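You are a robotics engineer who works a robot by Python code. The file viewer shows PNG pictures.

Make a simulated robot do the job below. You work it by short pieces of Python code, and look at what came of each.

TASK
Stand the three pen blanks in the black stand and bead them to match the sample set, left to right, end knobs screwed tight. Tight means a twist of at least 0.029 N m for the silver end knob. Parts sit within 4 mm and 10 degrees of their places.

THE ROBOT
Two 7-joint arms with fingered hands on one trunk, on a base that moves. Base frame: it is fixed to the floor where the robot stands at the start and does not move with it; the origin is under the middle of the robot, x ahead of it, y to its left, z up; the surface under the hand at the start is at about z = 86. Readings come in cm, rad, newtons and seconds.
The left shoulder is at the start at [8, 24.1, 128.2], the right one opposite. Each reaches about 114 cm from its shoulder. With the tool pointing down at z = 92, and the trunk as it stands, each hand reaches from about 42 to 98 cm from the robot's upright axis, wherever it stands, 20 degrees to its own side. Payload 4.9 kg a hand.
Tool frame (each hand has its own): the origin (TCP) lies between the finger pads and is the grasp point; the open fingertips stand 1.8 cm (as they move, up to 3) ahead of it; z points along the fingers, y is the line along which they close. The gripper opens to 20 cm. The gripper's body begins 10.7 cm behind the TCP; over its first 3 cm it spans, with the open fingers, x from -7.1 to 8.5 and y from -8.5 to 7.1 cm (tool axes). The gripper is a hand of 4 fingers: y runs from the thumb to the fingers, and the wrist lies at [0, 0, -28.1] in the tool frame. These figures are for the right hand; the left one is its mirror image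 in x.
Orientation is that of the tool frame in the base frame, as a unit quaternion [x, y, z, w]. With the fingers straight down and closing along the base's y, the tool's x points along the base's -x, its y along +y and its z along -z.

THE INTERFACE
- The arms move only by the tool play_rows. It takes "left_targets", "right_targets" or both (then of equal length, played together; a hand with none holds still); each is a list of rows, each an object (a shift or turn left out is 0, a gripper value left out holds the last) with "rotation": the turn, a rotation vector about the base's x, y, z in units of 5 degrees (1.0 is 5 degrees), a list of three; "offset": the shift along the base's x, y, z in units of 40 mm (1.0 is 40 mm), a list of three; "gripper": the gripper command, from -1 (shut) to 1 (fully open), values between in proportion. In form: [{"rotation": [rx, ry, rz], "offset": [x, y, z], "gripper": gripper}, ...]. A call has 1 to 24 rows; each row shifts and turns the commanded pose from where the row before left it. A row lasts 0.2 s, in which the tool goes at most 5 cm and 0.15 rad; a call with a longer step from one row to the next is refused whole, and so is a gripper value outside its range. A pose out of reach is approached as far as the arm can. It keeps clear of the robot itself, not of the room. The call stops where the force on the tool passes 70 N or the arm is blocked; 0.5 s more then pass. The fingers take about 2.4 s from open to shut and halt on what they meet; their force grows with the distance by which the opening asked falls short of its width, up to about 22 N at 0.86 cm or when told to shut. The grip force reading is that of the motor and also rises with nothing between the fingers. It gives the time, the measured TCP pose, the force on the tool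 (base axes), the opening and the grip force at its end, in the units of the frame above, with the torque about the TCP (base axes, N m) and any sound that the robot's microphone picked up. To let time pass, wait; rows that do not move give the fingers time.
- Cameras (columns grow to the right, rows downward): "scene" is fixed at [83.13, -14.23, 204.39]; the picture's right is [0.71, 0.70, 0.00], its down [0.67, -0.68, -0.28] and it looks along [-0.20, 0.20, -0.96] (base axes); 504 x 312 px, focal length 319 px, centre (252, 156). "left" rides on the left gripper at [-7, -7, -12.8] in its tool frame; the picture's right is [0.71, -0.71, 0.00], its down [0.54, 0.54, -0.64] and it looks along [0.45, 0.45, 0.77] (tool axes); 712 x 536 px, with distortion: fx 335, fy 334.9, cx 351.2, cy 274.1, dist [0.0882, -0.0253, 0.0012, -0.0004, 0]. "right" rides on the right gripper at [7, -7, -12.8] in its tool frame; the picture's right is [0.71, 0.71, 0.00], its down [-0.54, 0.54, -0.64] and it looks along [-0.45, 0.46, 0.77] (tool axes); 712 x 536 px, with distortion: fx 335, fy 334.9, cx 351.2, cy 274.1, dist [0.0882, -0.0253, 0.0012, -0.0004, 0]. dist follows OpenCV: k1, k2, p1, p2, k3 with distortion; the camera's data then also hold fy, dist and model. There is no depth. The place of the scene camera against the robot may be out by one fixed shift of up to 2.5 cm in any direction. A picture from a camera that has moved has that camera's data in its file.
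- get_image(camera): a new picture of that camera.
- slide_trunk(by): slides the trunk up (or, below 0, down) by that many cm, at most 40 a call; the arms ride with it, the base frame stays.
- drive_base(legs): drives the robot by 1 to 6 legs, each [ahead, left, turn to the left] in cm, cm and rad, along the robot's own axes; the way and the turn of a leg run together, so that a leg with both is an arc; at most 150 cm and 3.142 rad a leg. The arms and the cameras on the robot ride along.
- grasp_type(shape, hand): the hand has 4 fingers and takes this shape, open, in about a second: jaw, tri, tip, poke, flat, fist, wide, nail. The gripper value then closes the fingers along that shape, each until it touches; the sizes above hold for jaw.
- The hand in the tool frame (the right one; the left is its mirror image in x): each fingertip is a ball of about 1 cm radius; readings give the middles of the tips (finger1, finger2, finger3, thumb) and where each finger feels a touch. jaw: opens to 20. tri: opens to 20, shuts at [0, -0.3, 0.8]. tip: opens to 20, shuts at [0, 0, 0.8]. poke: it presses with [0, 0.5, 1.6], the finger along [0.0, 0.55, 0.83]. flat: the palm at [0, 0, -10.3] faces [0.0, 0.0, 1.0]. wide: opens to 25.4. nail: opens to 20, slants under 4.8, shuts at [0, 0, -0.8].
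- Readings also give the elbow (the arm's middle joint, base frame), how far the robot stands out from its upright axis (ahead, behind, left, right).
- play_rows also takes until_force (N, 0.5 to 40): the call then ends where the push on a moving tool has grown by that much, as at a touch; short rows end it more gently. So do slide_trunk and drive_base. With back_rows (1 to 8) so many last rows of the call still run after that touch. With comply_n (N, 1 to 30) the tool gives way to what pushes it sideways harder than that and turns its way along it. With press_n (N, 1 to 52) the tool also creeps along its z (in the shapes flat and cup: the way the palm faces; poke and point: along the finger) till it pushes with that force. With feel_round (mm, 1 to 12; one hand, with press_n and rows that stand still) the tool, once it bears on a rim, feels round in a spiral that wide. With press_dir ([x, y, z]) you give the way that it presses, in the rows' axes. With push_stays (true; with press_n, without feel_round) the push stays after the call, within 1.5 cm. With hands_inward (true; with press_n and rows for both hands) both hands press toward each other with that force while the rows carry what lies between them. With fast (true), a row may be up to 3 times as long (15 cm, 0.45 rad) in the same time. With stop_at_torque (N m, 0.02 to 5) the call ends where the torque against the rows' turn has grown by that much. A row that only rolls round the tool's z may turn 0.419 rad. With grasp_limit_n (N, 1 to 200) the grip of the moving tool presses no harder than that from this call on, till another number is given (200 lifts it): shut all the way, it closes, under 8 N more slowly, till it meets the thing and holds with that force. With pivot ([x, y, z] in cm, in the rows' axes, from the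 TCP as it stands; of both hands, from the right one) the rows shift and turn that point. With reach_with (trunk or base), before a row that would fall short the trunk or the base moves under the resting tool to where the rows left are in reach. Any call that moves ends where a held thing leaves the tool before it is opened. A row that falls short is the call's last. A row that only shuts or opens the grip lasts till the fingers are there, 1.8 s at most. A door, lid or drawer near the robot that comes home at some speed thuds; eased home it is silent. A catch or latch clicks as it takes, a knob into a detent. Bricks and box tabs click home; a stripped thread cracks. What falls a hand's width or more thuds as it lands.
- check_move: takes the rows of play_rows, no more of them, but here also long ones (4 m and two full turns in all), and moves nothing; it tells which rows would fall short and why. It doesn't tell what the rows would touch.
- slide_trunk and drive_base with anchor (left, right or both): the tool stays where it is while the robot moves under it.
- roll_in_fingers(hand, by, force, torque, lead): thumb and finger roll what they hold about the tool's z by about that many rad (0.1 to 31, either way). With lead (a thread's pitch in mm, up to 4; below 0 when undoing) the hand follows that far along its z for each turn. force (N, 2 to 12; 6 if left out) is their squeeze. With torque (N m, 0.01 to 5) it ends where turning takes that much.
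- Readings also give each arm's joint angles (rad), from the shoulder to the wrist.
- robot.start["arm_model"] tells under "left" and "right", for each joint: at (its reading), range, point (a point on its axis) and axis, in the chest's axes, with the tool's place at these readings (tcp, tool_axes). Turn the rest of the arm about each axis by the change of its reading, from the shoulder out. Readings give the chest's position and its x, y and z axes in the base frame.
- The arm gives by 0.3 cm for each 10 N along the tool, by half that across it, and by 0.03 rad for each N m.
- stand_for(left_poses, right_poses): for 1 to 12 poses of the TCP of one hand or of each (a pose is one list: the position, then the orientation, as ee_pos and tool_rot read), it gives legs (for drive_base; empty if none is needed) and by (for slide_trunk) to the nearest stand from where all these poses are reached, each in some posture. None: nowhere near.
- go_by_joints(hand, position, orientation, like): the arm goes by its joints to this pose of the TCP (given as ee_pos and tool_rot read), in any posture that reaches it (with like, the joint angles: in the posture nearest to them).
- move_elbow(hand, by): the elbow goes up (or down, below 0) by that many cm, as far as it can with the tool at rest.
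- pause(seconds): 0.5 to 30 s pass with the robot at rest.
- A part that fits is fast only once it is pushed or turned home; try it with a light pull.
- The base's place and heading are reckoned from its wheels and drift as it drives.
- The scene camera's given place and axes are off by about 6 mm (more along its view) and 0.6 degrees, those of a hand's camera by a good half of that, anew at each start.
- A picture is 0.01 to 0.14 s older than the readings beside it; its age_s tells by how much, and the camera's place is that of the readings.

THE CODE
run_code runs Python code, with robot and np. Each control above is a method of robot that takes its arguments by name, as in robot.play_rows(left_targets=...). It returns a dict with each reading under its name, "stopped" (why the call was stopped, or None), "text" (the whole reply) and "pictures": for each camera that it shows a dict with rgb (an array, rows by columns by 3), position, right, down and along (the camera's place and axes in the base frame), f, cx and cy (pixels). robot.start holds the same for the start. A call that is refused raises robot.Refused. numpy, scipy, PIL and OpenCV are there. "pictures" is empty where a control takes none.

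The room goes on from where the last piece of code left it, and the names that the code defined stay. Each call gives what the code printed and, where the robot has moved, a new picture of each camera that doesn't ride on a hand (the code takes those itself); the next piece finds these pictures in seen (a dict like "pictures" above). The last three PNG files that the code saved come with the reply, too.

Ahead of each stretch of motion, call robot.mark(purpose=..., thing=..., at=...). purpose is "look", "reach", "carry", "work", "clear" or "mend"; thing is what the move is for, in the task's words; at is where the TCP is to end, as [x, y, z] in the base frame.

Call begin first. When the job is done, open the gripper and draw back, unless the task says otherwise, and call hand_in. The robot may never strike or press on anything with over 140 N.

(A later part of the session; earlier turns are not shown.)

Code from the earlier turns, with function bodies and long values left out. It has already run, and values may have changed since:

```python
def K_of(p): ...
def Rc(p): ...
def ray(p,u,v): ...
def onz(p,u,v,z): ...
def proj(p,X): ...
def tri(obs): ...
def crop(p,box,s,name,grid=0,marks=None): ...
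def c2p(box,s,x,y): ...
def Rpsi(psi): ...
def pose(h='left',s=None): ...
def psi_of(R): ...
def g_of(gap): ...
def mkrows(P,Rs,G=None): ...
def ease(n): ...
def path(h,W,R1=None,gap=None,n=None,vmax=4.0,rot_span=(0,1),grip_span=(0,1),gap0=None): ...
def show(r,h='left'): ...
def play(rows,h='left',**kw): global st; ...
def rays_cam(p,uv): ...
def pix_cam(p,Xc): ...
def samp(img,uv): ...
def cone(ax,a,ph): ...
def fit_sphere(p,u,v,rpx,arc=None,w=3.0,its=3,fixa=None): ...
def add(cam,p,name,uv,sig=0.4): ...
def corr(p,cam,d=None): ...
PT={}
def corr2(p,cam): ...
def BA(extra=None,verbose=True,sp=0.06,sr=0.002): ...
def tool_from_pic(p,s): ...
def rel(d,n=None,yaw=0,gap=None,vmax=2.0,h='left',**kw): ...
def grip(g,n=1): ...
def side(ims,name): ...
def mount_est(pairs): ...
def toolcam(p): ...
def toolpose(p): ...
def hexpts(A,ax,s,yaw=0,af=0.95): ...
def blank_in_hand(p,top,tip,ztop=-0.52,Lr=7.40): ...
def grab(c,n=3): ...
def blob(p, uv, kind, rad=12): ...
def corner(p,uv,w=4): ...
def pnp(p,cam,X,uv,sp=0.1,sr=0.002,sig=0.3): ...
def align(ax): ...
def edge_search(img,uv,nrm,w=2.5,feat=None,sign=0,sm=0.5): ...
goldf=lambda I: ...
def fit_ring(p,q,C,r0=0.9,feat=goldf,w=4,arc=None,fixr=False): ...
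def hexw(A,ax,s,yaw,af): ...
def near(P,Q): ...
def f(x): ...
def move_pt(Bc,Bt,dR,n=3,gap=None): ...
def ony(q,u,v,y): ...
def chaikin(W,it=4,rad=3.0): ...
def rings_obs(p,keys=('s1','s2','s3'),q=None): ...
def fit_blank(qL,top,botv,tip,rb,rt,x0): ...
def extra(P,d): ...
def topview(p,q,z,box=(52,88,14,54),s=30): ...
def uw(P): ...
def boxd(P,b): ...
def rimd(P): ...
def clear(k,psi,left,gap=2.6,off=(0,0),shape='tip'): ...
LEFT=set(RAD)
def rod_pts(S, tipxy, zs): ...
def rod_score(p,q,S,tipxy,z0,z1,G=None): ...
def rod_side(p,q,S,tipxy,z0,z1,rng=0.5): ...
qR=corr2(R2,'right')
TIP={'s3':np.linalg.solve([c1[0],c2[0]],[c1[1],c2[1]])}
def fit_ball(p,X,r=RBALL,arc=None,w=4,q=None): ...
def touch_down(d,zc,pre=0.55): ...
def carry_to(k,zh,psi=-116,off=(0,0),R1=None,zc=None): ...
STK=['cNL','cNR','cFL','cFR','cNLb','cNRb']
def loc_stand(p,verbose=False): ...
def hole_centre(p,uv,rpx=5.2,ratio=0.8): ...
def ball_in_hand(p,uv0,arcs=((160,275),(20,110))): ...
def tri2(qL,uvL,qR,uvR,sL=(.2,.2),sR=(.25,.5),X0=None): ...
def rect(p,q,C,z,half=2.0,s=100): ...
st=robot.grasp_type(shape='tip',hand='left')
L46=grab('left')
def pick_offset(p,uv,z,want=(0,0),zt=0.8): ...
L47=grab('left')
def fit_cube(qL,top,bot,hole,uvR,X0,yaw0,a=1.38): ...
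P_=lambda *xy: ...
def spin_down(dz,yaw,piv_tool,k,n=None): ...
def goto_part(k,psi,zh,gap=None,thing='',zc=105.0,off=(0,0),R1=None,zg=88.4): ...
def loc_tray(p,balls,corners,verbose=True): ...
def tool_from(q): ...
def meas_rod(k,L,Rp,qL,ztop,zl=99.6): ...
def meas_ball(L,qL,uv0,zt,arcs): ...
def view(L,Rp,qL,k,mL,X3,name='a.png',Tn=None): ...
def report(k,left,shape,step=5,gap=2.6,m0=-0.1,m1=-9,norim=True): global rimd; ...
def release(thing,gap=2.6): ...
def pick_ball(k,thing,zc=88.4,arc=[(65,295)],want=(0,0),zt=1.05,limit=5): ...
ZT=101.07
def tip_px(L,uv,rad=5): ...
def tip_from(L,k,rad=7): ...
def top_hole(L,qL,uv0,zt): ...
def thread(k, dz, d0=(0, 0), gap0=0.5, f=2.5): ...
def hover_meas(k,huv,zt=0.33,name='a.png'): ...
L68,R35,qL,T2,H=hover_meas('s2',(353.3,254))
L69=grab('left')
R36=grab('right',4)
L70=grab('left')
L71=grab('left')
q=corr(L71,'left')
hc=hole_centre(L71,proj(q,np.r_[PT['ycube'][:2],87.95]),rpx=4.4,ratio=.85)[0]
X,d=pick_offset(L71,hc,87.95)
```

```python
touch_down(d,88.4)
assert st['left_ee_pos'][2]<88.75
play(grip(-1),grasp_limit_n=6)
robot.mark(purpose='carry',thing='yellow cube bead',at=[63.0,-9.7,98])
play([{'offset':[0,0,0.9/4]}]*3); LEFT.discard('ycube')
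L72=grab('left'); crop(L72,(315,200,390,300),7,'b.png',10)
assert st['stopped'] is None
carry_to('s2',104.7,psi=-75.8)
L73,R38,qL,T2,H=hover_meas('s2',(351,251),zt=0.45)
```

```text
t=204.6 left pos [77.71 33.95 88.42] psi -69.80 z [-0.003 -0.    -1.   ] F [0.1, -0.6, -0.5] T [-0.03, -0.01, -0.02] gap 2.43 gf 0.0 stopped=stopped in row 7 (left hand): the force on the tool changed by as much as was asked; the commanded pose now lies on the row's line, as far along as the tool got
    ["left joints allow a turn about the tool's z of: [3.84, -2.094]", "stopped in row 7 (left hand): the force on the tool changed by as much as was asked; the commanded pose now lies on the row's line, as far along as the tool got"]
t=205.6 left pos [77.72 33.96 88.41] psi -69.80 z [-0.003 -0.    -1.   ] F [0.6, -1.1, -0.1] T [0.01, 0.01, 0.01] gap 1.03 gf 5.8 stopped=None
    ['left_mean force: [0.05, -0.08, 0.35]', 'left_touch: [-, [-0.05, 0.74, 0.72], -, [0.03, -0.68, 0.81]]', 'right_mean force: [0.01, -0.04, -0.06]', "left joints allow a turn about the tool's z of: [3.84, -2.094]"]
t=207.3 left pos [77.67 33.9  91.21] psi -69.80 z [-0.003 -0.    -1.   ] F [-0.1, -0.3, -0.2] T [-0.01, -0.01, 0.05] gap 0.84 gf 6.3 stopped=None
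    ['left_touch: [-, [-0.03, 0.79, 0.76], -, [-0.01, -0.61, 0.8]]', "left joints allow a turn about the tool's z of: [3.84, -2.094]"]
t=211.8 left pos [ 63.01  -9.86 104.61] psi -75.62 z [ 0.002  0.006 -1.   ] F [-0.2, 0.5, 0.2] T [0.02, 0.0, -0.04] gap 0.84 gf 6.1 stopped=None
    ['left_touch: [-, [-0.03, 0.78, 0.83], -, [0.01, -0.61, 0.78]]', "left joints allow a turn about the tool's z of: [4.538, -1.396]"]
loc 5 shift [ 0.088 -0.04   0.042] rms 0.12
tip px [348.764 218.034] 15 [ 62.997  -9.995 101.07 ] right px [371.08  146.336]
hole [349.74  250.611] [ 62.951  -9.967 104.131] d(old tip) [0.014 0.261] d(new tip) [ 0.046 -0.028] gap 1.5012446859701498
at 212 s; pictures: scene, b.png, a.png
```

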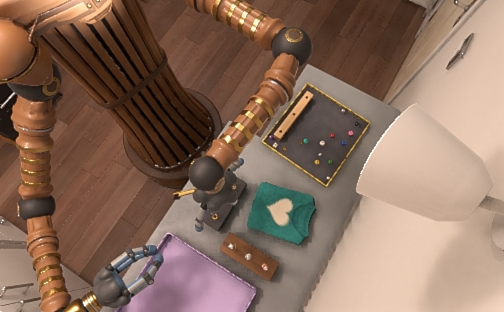

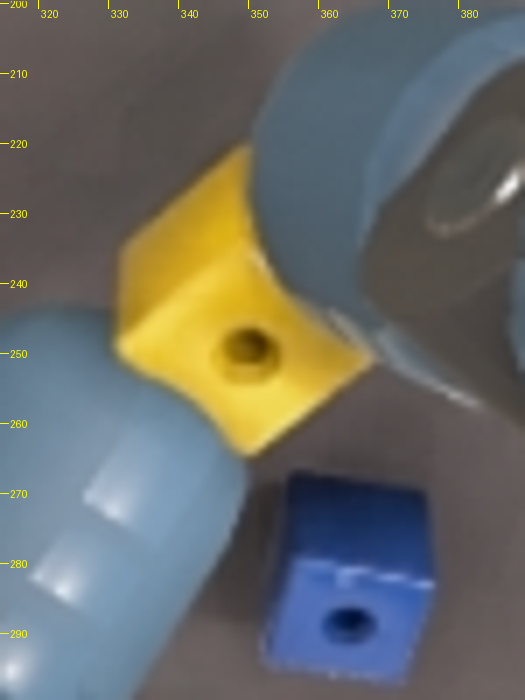

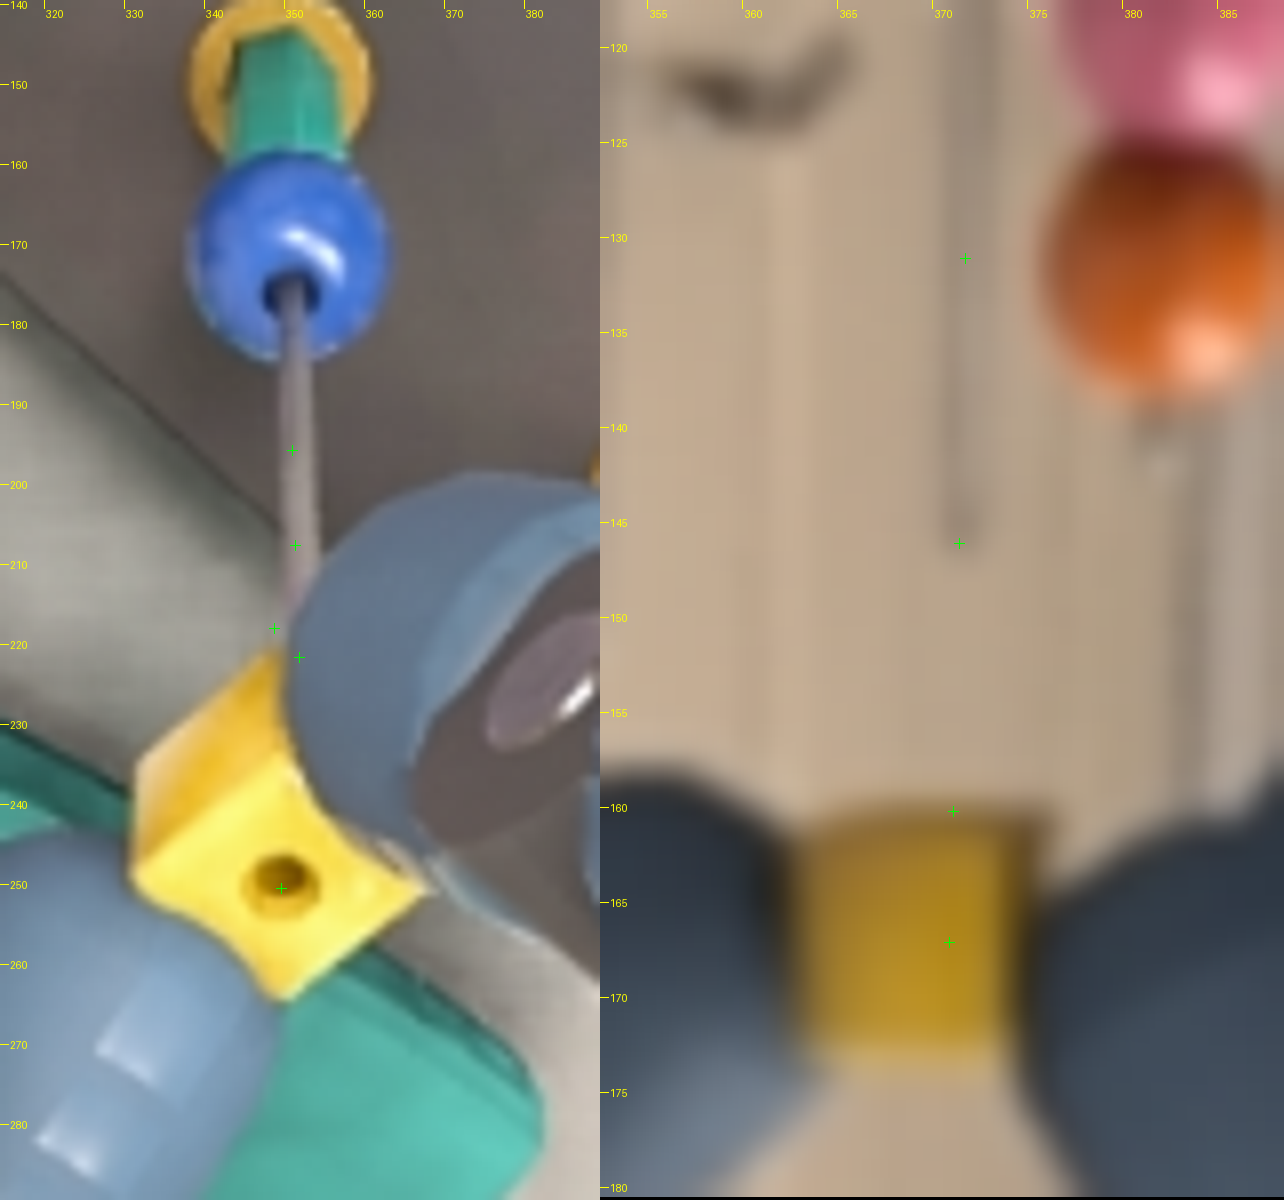

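```python
print(tri2(qL,(349.74,250.6),qR,(368.9,173.0)))
cl=rod_side(L73,qL,PT['s2'],TIP['s2'],96,100.0,0.4); cr=rod_side(R38,qR,PT['s2'],TIP['s2'],96,100.8,0.4); print(cl,cr,np.linalg.solve([cl[0],cr[0]],[cl[1],cr[1]]))
q70=loc_stand(L70,True); c70=rod_side(L70,q70,PT['s2'],TIP['s2'],97,100.8,0.4); print(np.linalg.solve([c70[0],cr[0]],[c70[1],cr[1]]))
print(tool_from(qL)[0],st['left_ee_pos'],onz(toolcam(L73),349.74,250.6,0.45))
crop(L73,(100,0,600,330),3,'a.png',20,marks=proj(qL,[PT[k] for k in STK+['s1','s2','s3']]))
crop(R38,(335,0,410,190),7,'b.png',10,marks=proj(qR,[PT[k] for k in ['s1','s2','s3']]))
```

```text
(array([ 63.053,  -9.819, 103.898]), array([-0.25 ,  0.151,  1.044, -1.173]))
(array([ 0.866, -0.499]), np.float64(59.34219690499617), np.float64(37.8958200193654), np.float64(14.307362140214535)) (array([ 1.  , -0.03]), np.float64(63.21608082545853), np.float64(22.99071111048112), np.float64(12.886603802161314)) [62.958 -9.598]
loc 5 shift [ 0.032  0.102 -0.017] rms 0.45
[62.955 -9.699]
[ 63.001  -9.862 104.582] [63.01, -9.86, 104.61] [-0.091 -0.077  0.45 ]
at 212 s; pictures: a.png, b.png
```

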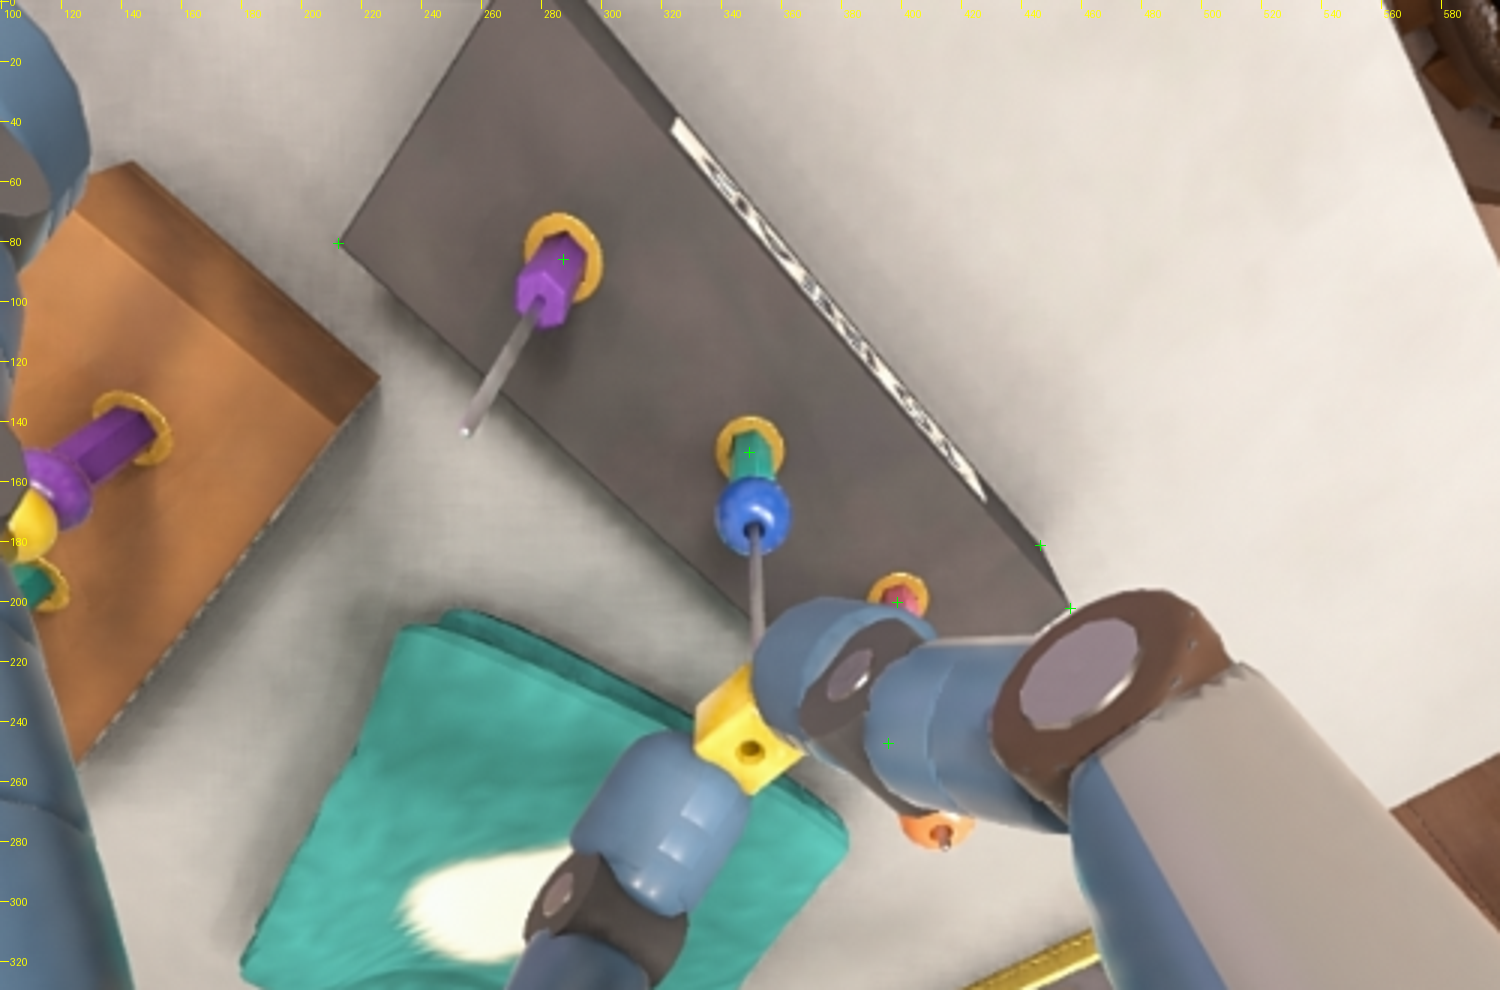

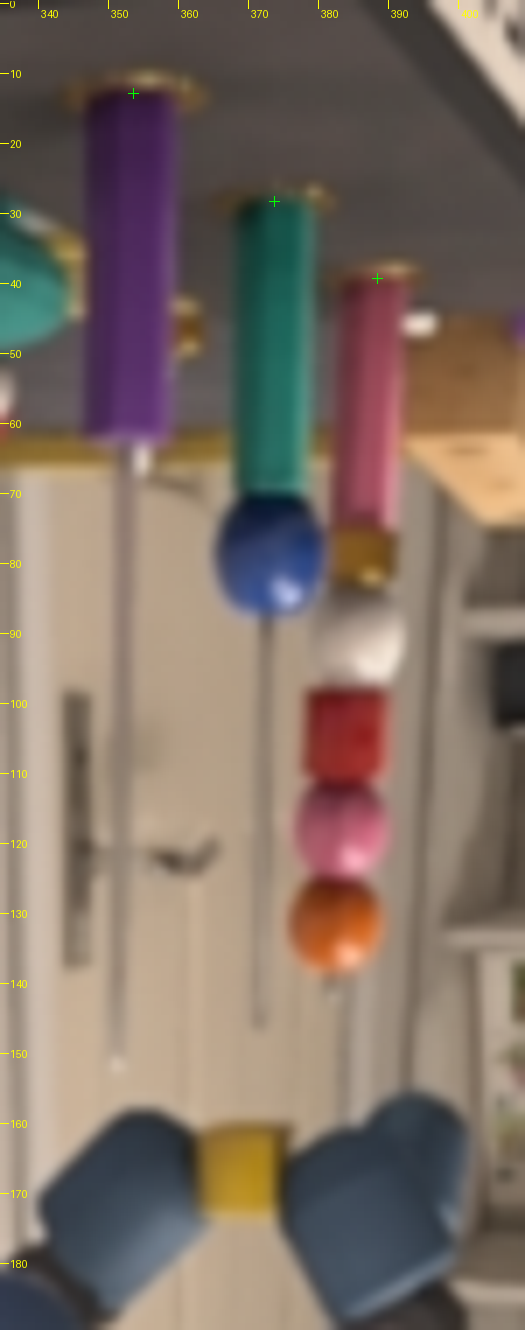

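```python
TIP['s2']=np.array([62.96,-9.68])
play(rel([-0.11,0.17,-1.1],n=3))
L74=grab('left',4); R39=grab('right',8); qL=loc_stand(L74,True)
hc,H=top_hole(L74,qL,(349.7,250.6),0.5); cl=rod_side(L74,qL,PT['s2'],TIP['s2'],96,99.5,0.4); print(hc,H,'lat',H[:2]@cl[0]-cl[1],TIP['s2']-H[:2])
view(L74,R39,qL,'s2',[hc],[H,H-[0,0,1.33]])
```

```text
t=212.6 left pos [ 62.84  -9.67 103.49] psi -75.62 z [ 0.002  0.006 -1.   ] F [-0.5, 0.2, 0.4] T [0.01, 0.02, -0.01] gap 0.84 gf 6.6 stopped=None
    ['left_touch: [-, [0.03, 0.87, 0.85], -, [-0.05, -0.54, 0.83]]', "left joints allow a turn about the tool's z of: [4.538, -1.396]"]
loc 5 shift [-0.018 -0.007 -0.014] rms 0.04
[349.75  250.581] [ 62.746  -9.814 102.95 ] lat -0.07266842339012669 [0.214 0.134]
at 213 s; pictures: scene, a.png
```

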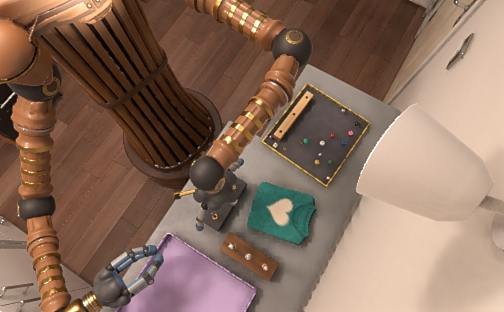

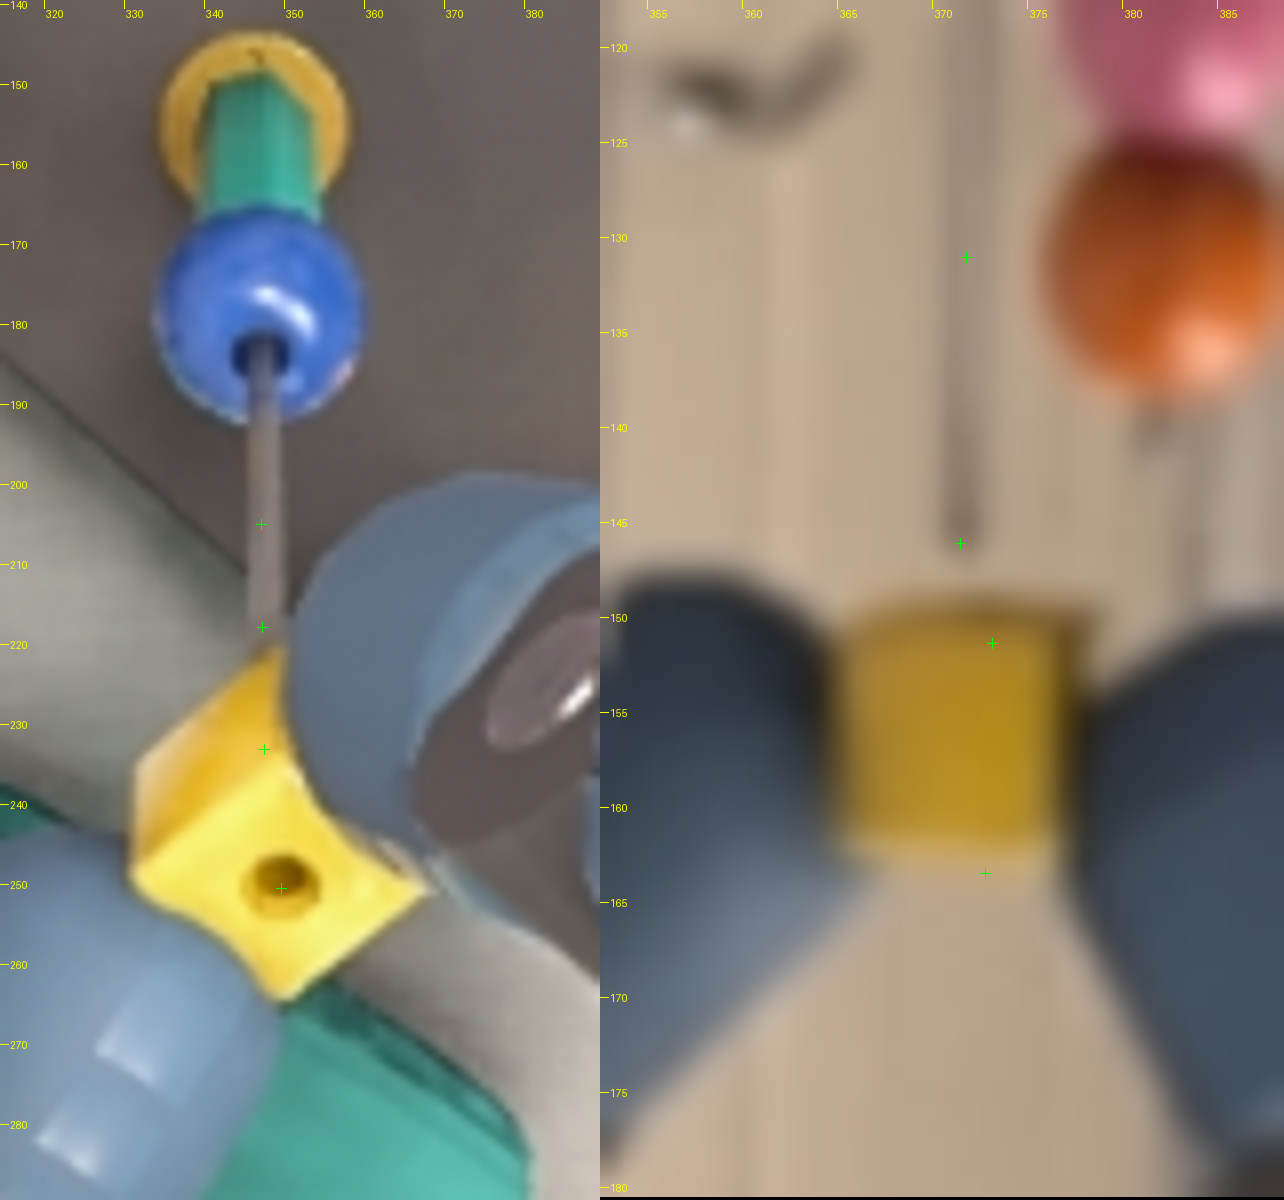

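```python
rows=[{'offset':[0.08/4,0.02/4,-0.1/4]}]+[{'offset':[0,0,-0.25/4]}]*6
lean=(PT['s2'][:2]-TIP['s2'])/11.7
rows+=[{'offset':[lean[0]*.5/4,lean[1]*.5/4,-0.5/4]}]*8
play(rows,until_force=2.5)
L75=grab('left'); R40=grab('right',4)
side([crop(L75,(315,190,390,340),7,None,10),crop(R40,(345,50,405,160),9,None,10)],'a.png')
```

```text
t=216.0 left pos [62.95 -9.64 97.82] psi -75.62 z [ 0.002  0.006 -1.   ] F [-0.4, -0.4, -0.2] T [-0.01, 0.01, 0.0] gap 0.84 gf 5.5 stopped=None
    ['left_touch: [-, [-0.04, 0.82, 0.83], -, [-0.02, -0.58, 0.83]]', "left joints allow a turn about the tool's z of: [4.538, -1.396]"]
at 216 s; pictures: scene, a.png
```

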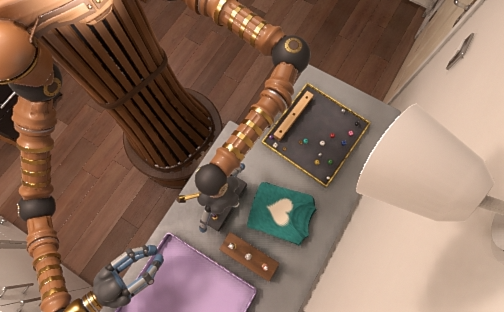

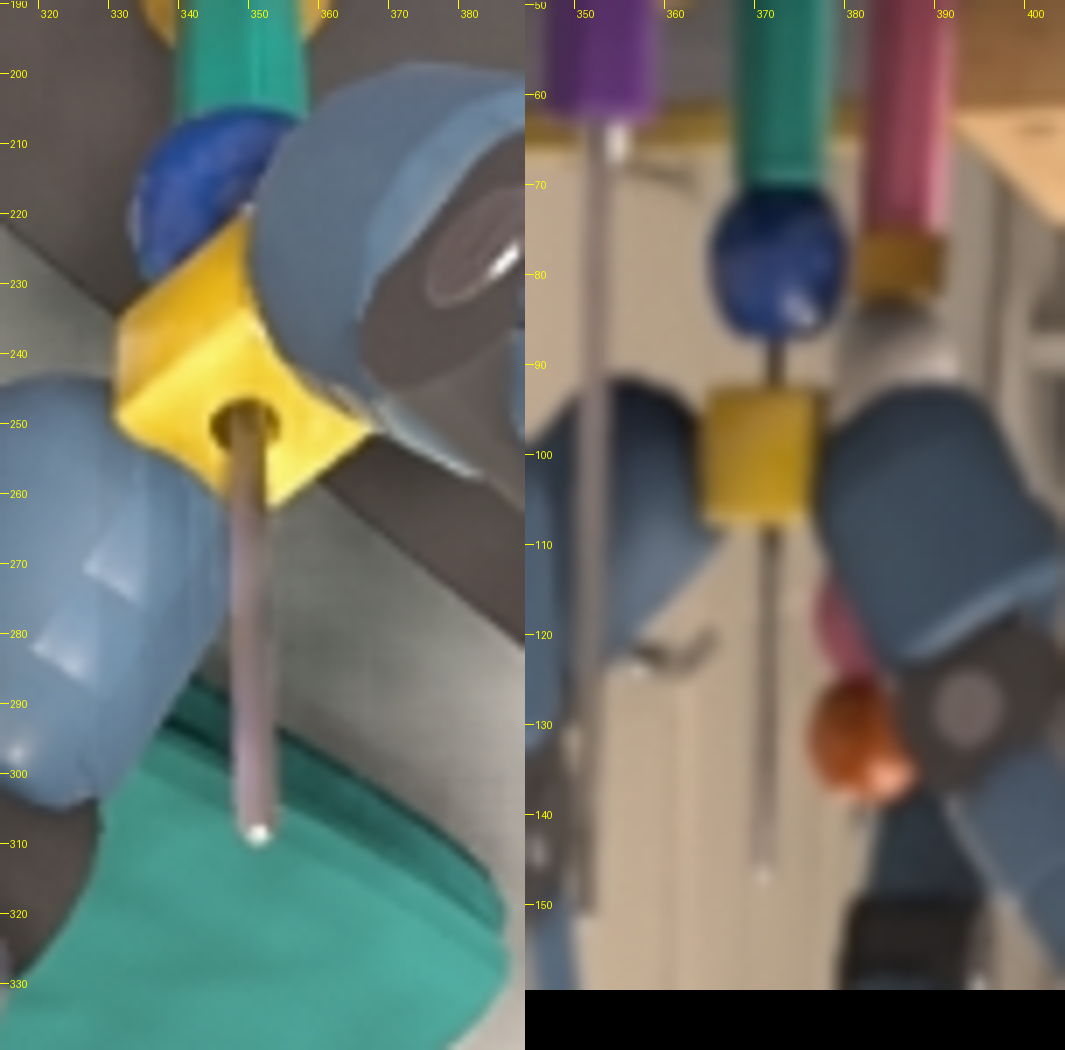

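```python
release('yellow cube bead')
L76=grab('left'); R41=grab('right',4)
TIP['s2']=tip_from(L76,'s2',8)[0]
q=loc_tray(L47,['orange','white1','red'],['rackFR'])
c,E,e=fit_ball(L47,PT['teal'],q=q); Xt=onz(q,*c,87.35); print(Xt,PT['teal'])
hc=hole_centre(L47,(452.5,312.5),rpx=4.2,ratio=.72)[0]; Xg=onz(q,*hc,87.3); print(hc,Xg,PT['gold2'])
hc=hole_centre(L47,(609.3,155.6),rpx=6,ratio=.8)[0]; print('wcube',onz(q,*hc,87.95),PT['wcube'])
PT['teal']=Xt; PT['gold2']=np.r_[Xg[:2],86.95]; print(np.linalg.norm((Xt-Xg)[:2]),np.degrees(np.arctan2(*(Xg-Xt)[1::-1])))
left=set(LEFT)
report('teal',left,'tip',m1=-2); report('teal',left,'nail',m1=-2); left.discard('teal')
report('gold2',left,'nail',gap=2.4,m1=-0.3); left.discard('gold2')
report('white1',left,'nail',m1=-0.3); report('white1',left,'tip',m1=-0.3)
```

```text
t=217.4 left pos [62.94 -9.64 97.86] psi -75.62 z [ 0.002  0.006 -1.   ] F [0.0, -0.4, -0.4] T [-0.01, -0.01, -0.03] gap 2.53 gf 0.0 stopped=None
    ['left_mean force: [0.2, 0.1, 0.21]', 'right_mean force: [-0.13, 0.01, 0.32]', "left joints allow a turn about the tool's z of: [4.538, -1.396]"]
tip px [348.961 306.555] 61 [ 63.053  -9.733 101.07 ] right px [370.675 146.124]
loc shift [ 0.023  0.088 -0.043] res [ 0.1  0.1 -0.1  0.1  0.2 -0.1 -0.1 -0. ]
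[67.88  28.218 87.35 ] [67.551 28.452 87.334]
[ 38861.91  107056.867] [73.81  -8.806 87.3  ] [66.749 27.277 86.93 ]
wcube [60.723 19.295 87.95 ] [60.723 19.296 87.301]
37.49591531268771 -80.90145104064288
teal tip  -200:3.0/-1.6rack -195:3.1/-1.2rack -190:3.3/-0.8rack -185:3.4/-0.5rack -180:3.6/-1.0green -175:3.8/-1.8green -170:4.0/-0.9green -165:4.2/-0.3rack -160:4.4/-0.4rack -155:4.6/-0.7rack -150:4.7/-1.0rack -145:4.9/-1.9purple -140:4.7/-1.0purple -135:4.6/-1.3bcube -130:4.4/-1.5wcube -125:4.2/-1.1wcube -120:4.1/-1.3red -115:4.0/-0.6red -110:3.9/0.3red -105:3.8/1.3 -100:3.7/2.3 -95:3.6/3.3 -90:3.4/4.1 -85:3.2/4.7 -80:3.1/4.7 -75:3.0/4.4 -70:2.9/4.0 -65:2.8/2.7 -60:2.7/1.5 -55:2.7/0.4 -50:2.7/-0.7rack -45:2.7/-1.8rack
teal nail  -200:1.6/-1.6rack -195:2.0/-1.3rim -190:2.3/-1.3rim -185:2.6/-1.2rim -180:2.9/-1.3rim -175:3.2/-1.8green -170:3.5/-1.2rim -165:3.9/-1.3rim -160:3.9/-1.2rim -155:4.0/-1.3rim -150:4.1/-1.2rim -145:4.2/-1.9purple -140:3.9/-1.0purple -135:3.6/-1.3bcube -130:3.4/-1.5wcube -125:3.2/-1.3rim -120:2.9/-1.3red -115:2.5/-0.8rim -110:2.2/-0.3rim -105:2.0/0.2rim -100:1.8/0.6 -95:1.7/0.8 -90:1.6/1.0 -85:1.6/1.1 -80:1.6/1.2 -75:1.5/1.1 -70:1.2/0.9 -65:1.0/0.7 -60:0.8/0.3rim -55:0.7/-0.1rim -50:0.6/-0.7rack -45:0.6/-1.8rack
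gold2 nail  -205:23.1/6.2 -200:22.9/5.6 -195:22.8/5.0 -190:22.6/4.2 -185:22.6/3.4 -180:22.5/2.5 -175:22.5/1.6 -170:22.5/0.7 -60:25.0/0.3shirt -55:24.7/1.4 -50:24.4/2.4 -45:24.1/3.4 -40:23.8/4.4 -35:23.5/5.3 -30:23.3/6.2
white1 nail 
white1 tip  -205:1.0/0.5 -200:0.9/-0.1rack -140:0.9/0.3rack -135:0.9/0.5 -105:1.8/-0.1black -100:2.0/0.4 -95:2.2/1.5 -90:2.4/1.8 -85:2.6/0.8 -80:2.7/0.2knobB -75:2.7/0.4 -70:2.4/1.3 -65:2.2/1.9 -60:2.0/1.9 -55:1.8/1.8 -50:1.6/0.6 -30:1.1/0.8
at 217 s; pictures: scene
```

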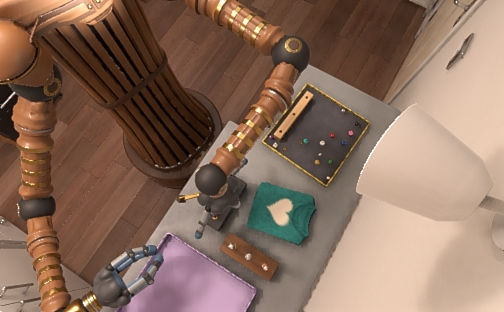

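```python
q46=loc_tray(L46,['orange','white1','red'],['rackFR','rackNR'])
a=onz(q,452.3,311.7,87.3); b=onz(q46,439.6,281.2,87.3); print(a,b, onz(q46,*fit_ball(L46,PT['teal'],q=q46)[0],87.35))
PT['gold2']=np.r_[(a+b)[:2]/2,86.95]; Xg=PT['gold2']; print(np.linalg.norm((Xt-Xg)[:2]),np.degrees(np.arctan2(*(Xg-Xt)[1::-1])))
left=set(LEFT)
report('teal',left,'tip',m1=-2); report('teal',left,'nail',m1=-2); left.discard('teal')
report('gold2',left,'nail',gap=2.4,m1=-0.3); left.discard('gold2')
report('white1',left,'nail',m1=-0.8); report('white1',left,'tip',m1=-0.3)
crop(L47,(400,280,490,370),8,'a.png',10)
```

```text
loc shift [-0.081  0.113  0.026] res [ 0.2  0.1 -0.1  0.1  0.2 -0.   0.1 -0.2 -0.2  0.2]
[66.772 27.187 87.3  ] [66.776 27.255 87.3  ] [67.917 28.587 87.35 ]
1.4893523507293964 -137.97597193646652
teal tip  -160:-0.0/-0.4rack -155:0.1/-0.7rack -150:0.2/-1.0rack -145:0.3/-1.9purple -140:0.4/-1.0purple -135:0.4/-1.3bcube -130:0.3/-1.5wcube -125:0.2/-1.1wcube -120:0.1/-1.3red
teal nail  -160:-0.0/-1.2rim -155:0.1/-1.3rim -150:0.2/-1.2rim -145:0.3/-1.9purple -140:0.4/-1.0purple -135:0.4/-1.3bcube -130:0.3/-1.5wcube -125:0.2/-1.3rim -120:0.1/-1.3red
gold2 nail  -115:2.1/-0.2red -110:1.9/0.6 -105:1.7/1.0 -100:1.6/1.4 -95:1.5/1.7 -90:1.5/1.9 -85:1.5/2.0 -80:1.5/2.0 -75:1.5/1.9 -70:1.5/1.7 -65:1.6/1.5 -60:1.7/0.3rack
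white1 nail  -50:1.4/-0.4rim -45:1.0/-0.7knobC
white1 tip  -205:1.0/0.5 -200:0.9/-0.1rack -140:0.9/0.3rack -135:0.9/0.5 -105:1.8/-0.1black -100:2.0/0.4 -95:2.2/1.5 -90:2.4/1.8 -85:2.6/0.8 -80:2.7/0.2knobB -75:2.7/0.4 -70:2.4/1.3 -65:2.2/1.9 -60:2.0/1.9 -55:1.8/1.8 -50:1.6/0.6 -30:1.1/0.8
at 217 s; pictures: a.png
```

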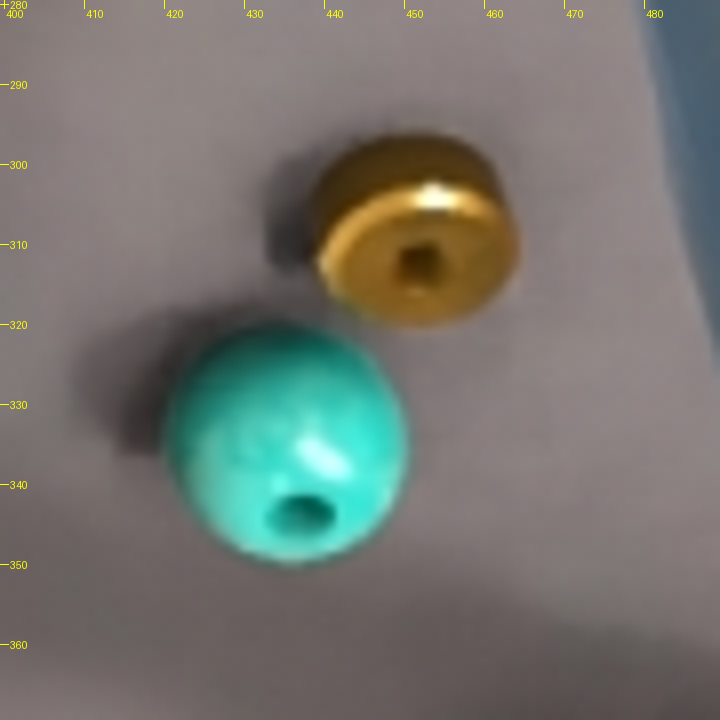

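```python
from PIL import Image
L=grab('left',3); Rp=grab('right',4); S=grab('scene',4)
Image.fromarray(L['rgb']).resize((1424,1072)).save('a.png'); Image.fromarray(Rp['rgb'][::-1,::-1]).resize((1424,1072)).save('b.png')
```

```text
at 217 s; pictures: a.png, b.png
```

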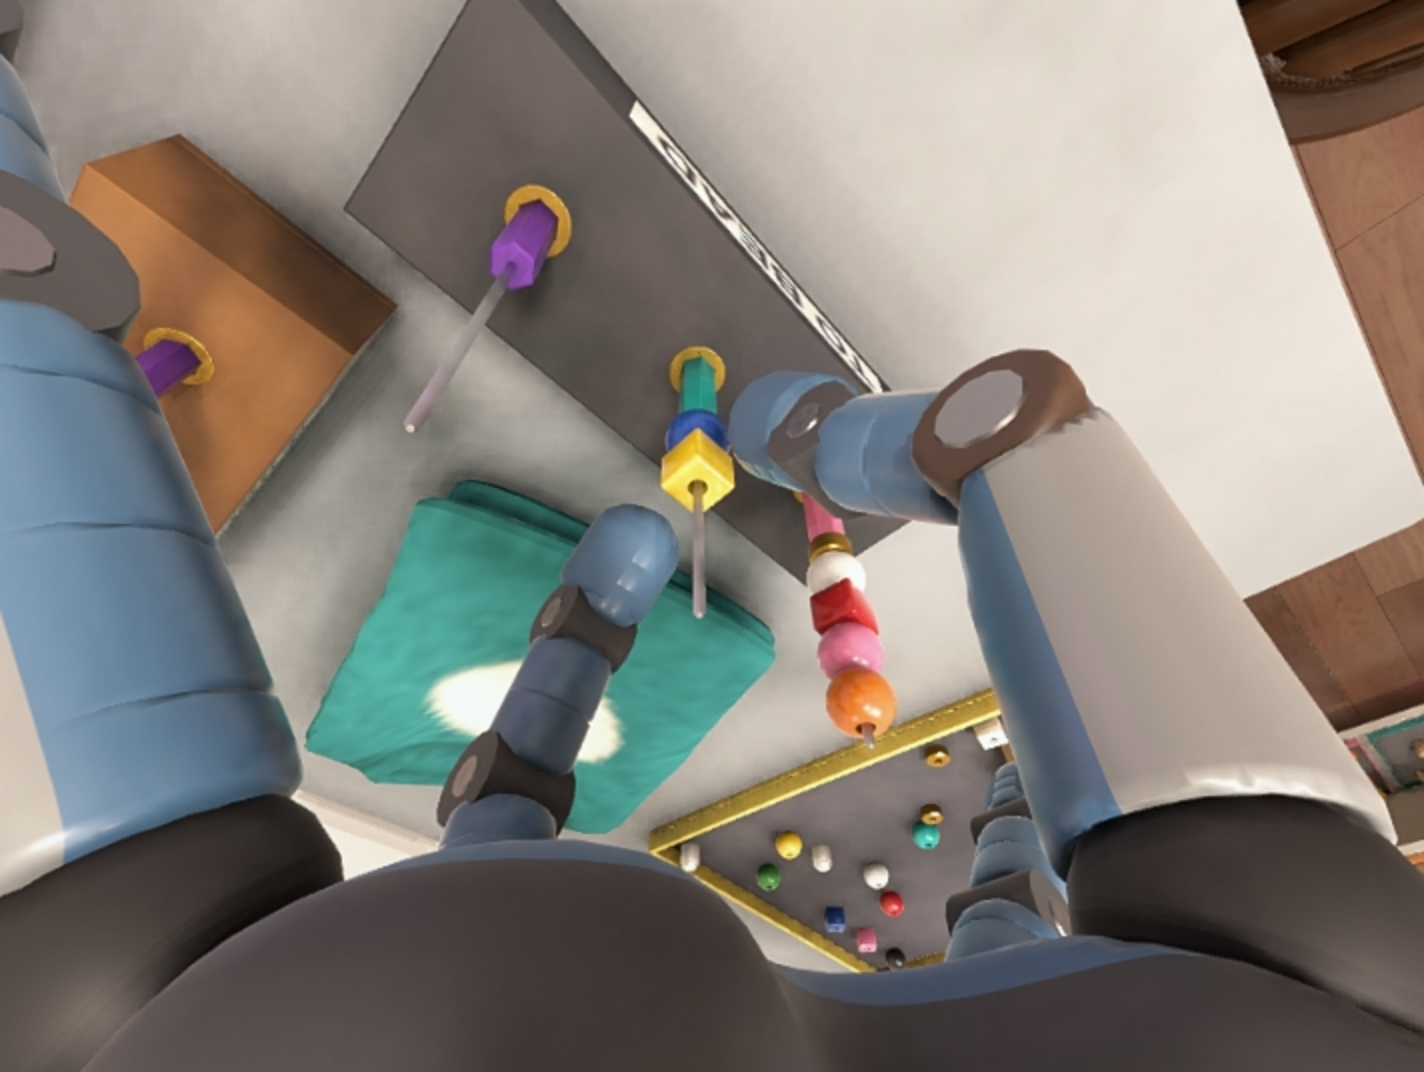

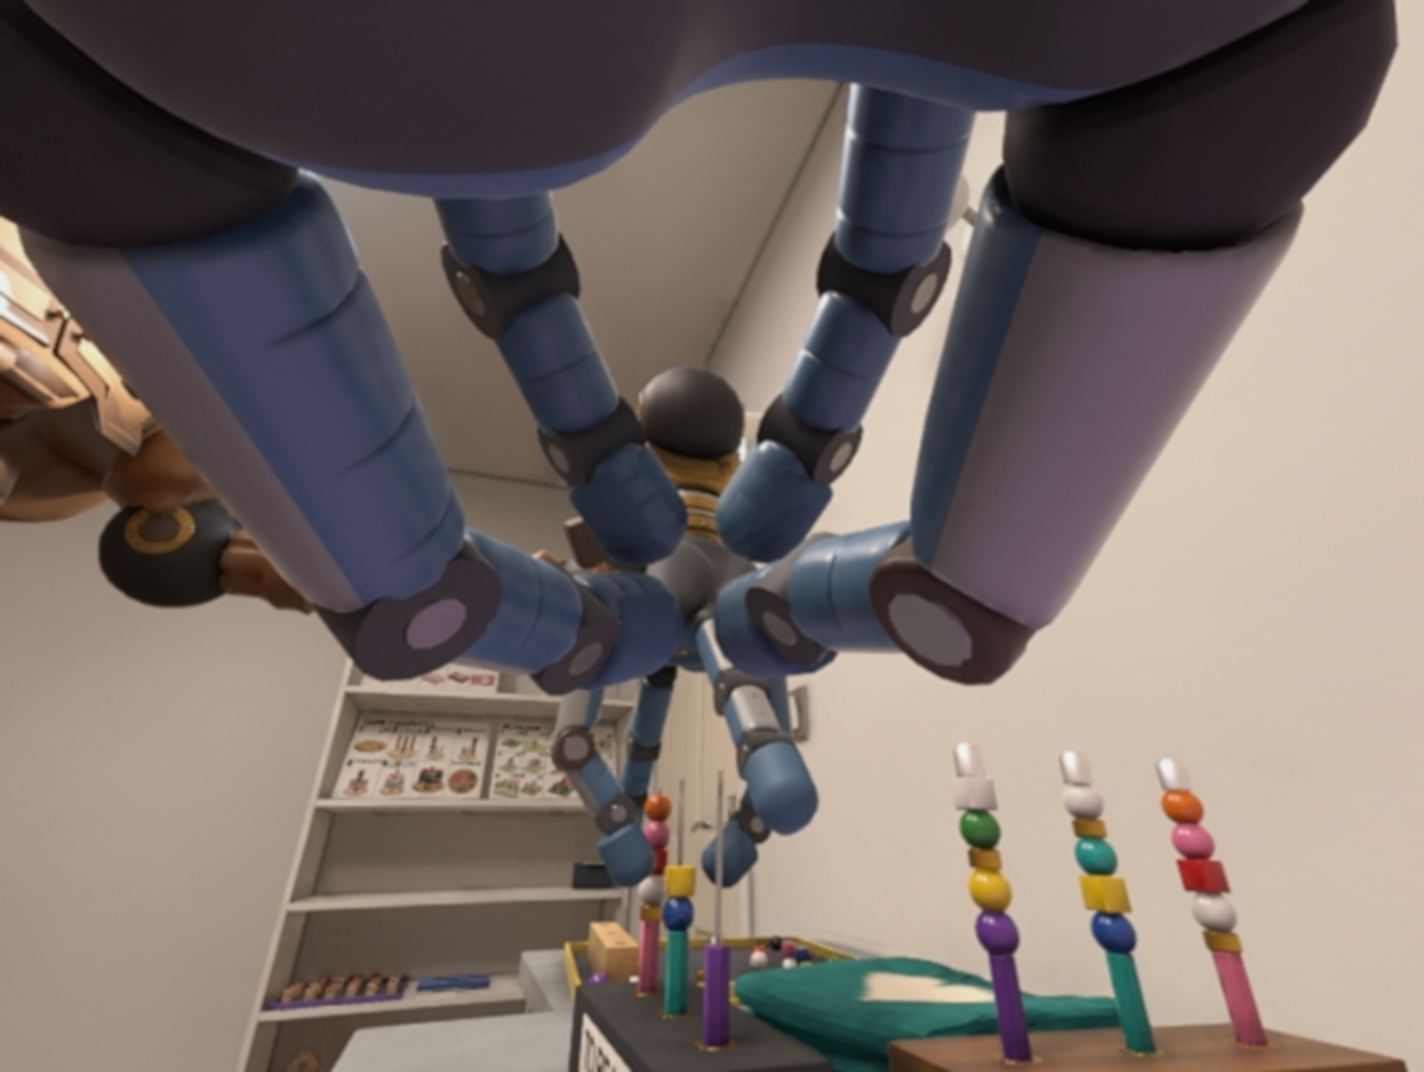

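```python
TIP['s1']=np.array([64.80,-15.85])
for k in ('s2','s1'):
    T,uv=tip_from(L,k,7); print(k,T)
    TIP[k]=T
q=loc_stand(L)
side([crop(L,(330,280,370,330),12,None,5,marks=proj(q,np.r_[TIP['s2'],ZT])),crop(L,(185,190,225,240),12,None,5,marks=proj(q,np.r_[TIP['s1'],ZT])),crop(Rp,(335,120,395,170),12,None,5,marks=proj(qR,np.array([np.r_[TIP[k],ZT] for k in TIP])))],'a.png')
PT['teal']=np.array([67.9,28.4,87.35])
report('teal',LEFT,'tip')
```

```text
tip px [348.964 306.556] 62 [ 63.053  -9.733 101.07 ] right px [370.672 146.124]
s2 [63.053 -9.733]
tip px [204.6   213.537] 47 [ 64.813 -15.725 101.07 ] right px [351.091 151.426]
s1 [ 64.813 -15.725]
teal tip  -155:0.1/-0.7rack -150:0.2/-1.1rack -145:0.3/-1.7purple -140:0.4/-1.1purple -135:0.5/-1.3bcube -130:0.5/-1.5wcube -125:0.4/-1.3wcube -120:0.2/-1.1red -115:0.1/-0.4red -110:-0.0/0.5
at 217 s; pictures: a.png
```

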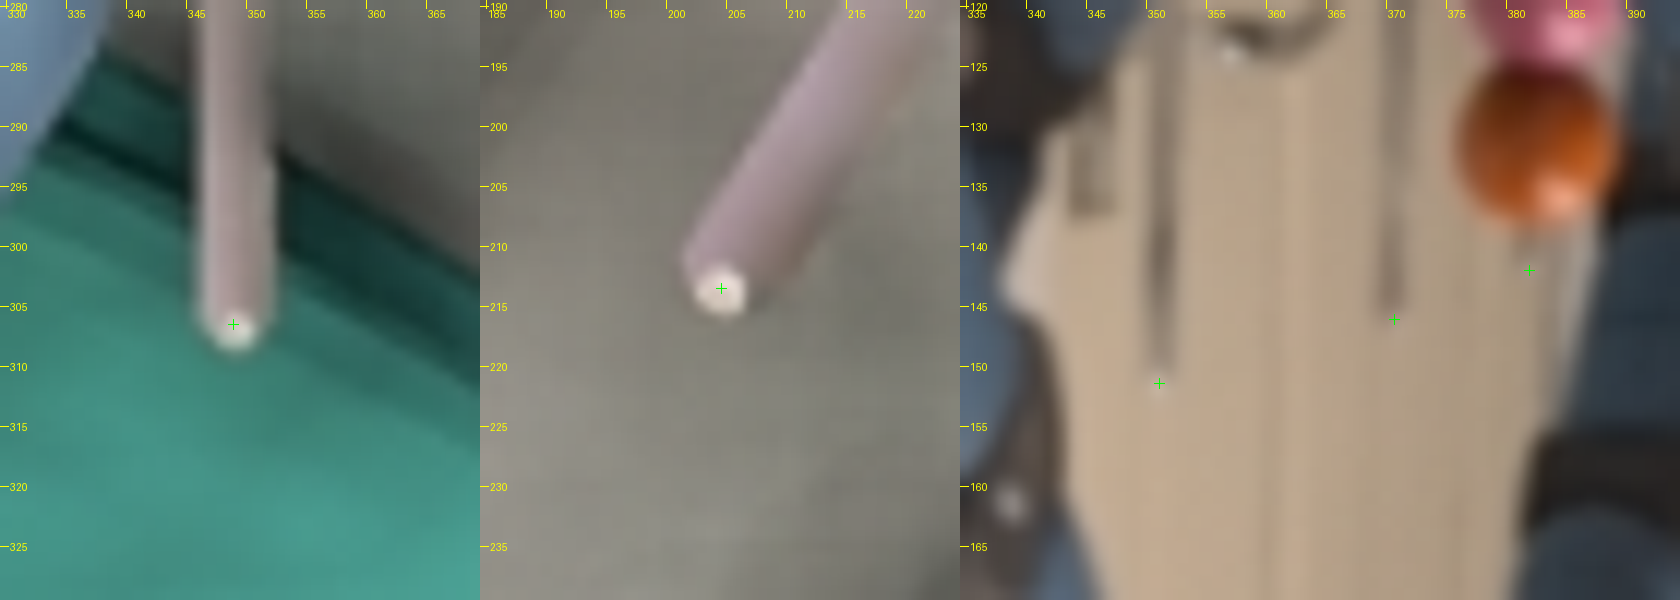

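```python
DEST='s2'
goto_part('teal',-114,92.0,gap=2.5,thing='teal round bead')
L=grab('left',3); L75=L
Image.fromarray(L['rgb']).resize((1424,1072)).save('b.png')
q=corr(L,'left')
c,E,e=fit_ball(L,PT['teal'],arc=[(65,295)]); X,d=pick_offset(L,c,87.35,zt=1.05); print(c,e,X,d)
crop(L,(290,160,420,290),8,'a.png',10,marks=np.r_[E[::4],[c],proj(q,PT['gold2'])[None]])
```

```text
18
t=221.3 left pos [68.07 28.48 92.13] psi -114.08 z [-0.004 -0.005 -1.   ] F [0.5, -0.6, 0.0] T [0.0, 0.01, -0.02] gap 2.38 gf 0.1 stopped=None
    ["left joints allow a turn about the tool's z of: [3.316, -2.618]"]
[359.529 209.391] 0.22397557354356856 [67.774 28.817 87.35 ] [-0.268  0.488 -3.564]
at 221 s; pictures: scene, b.png, a.png
```

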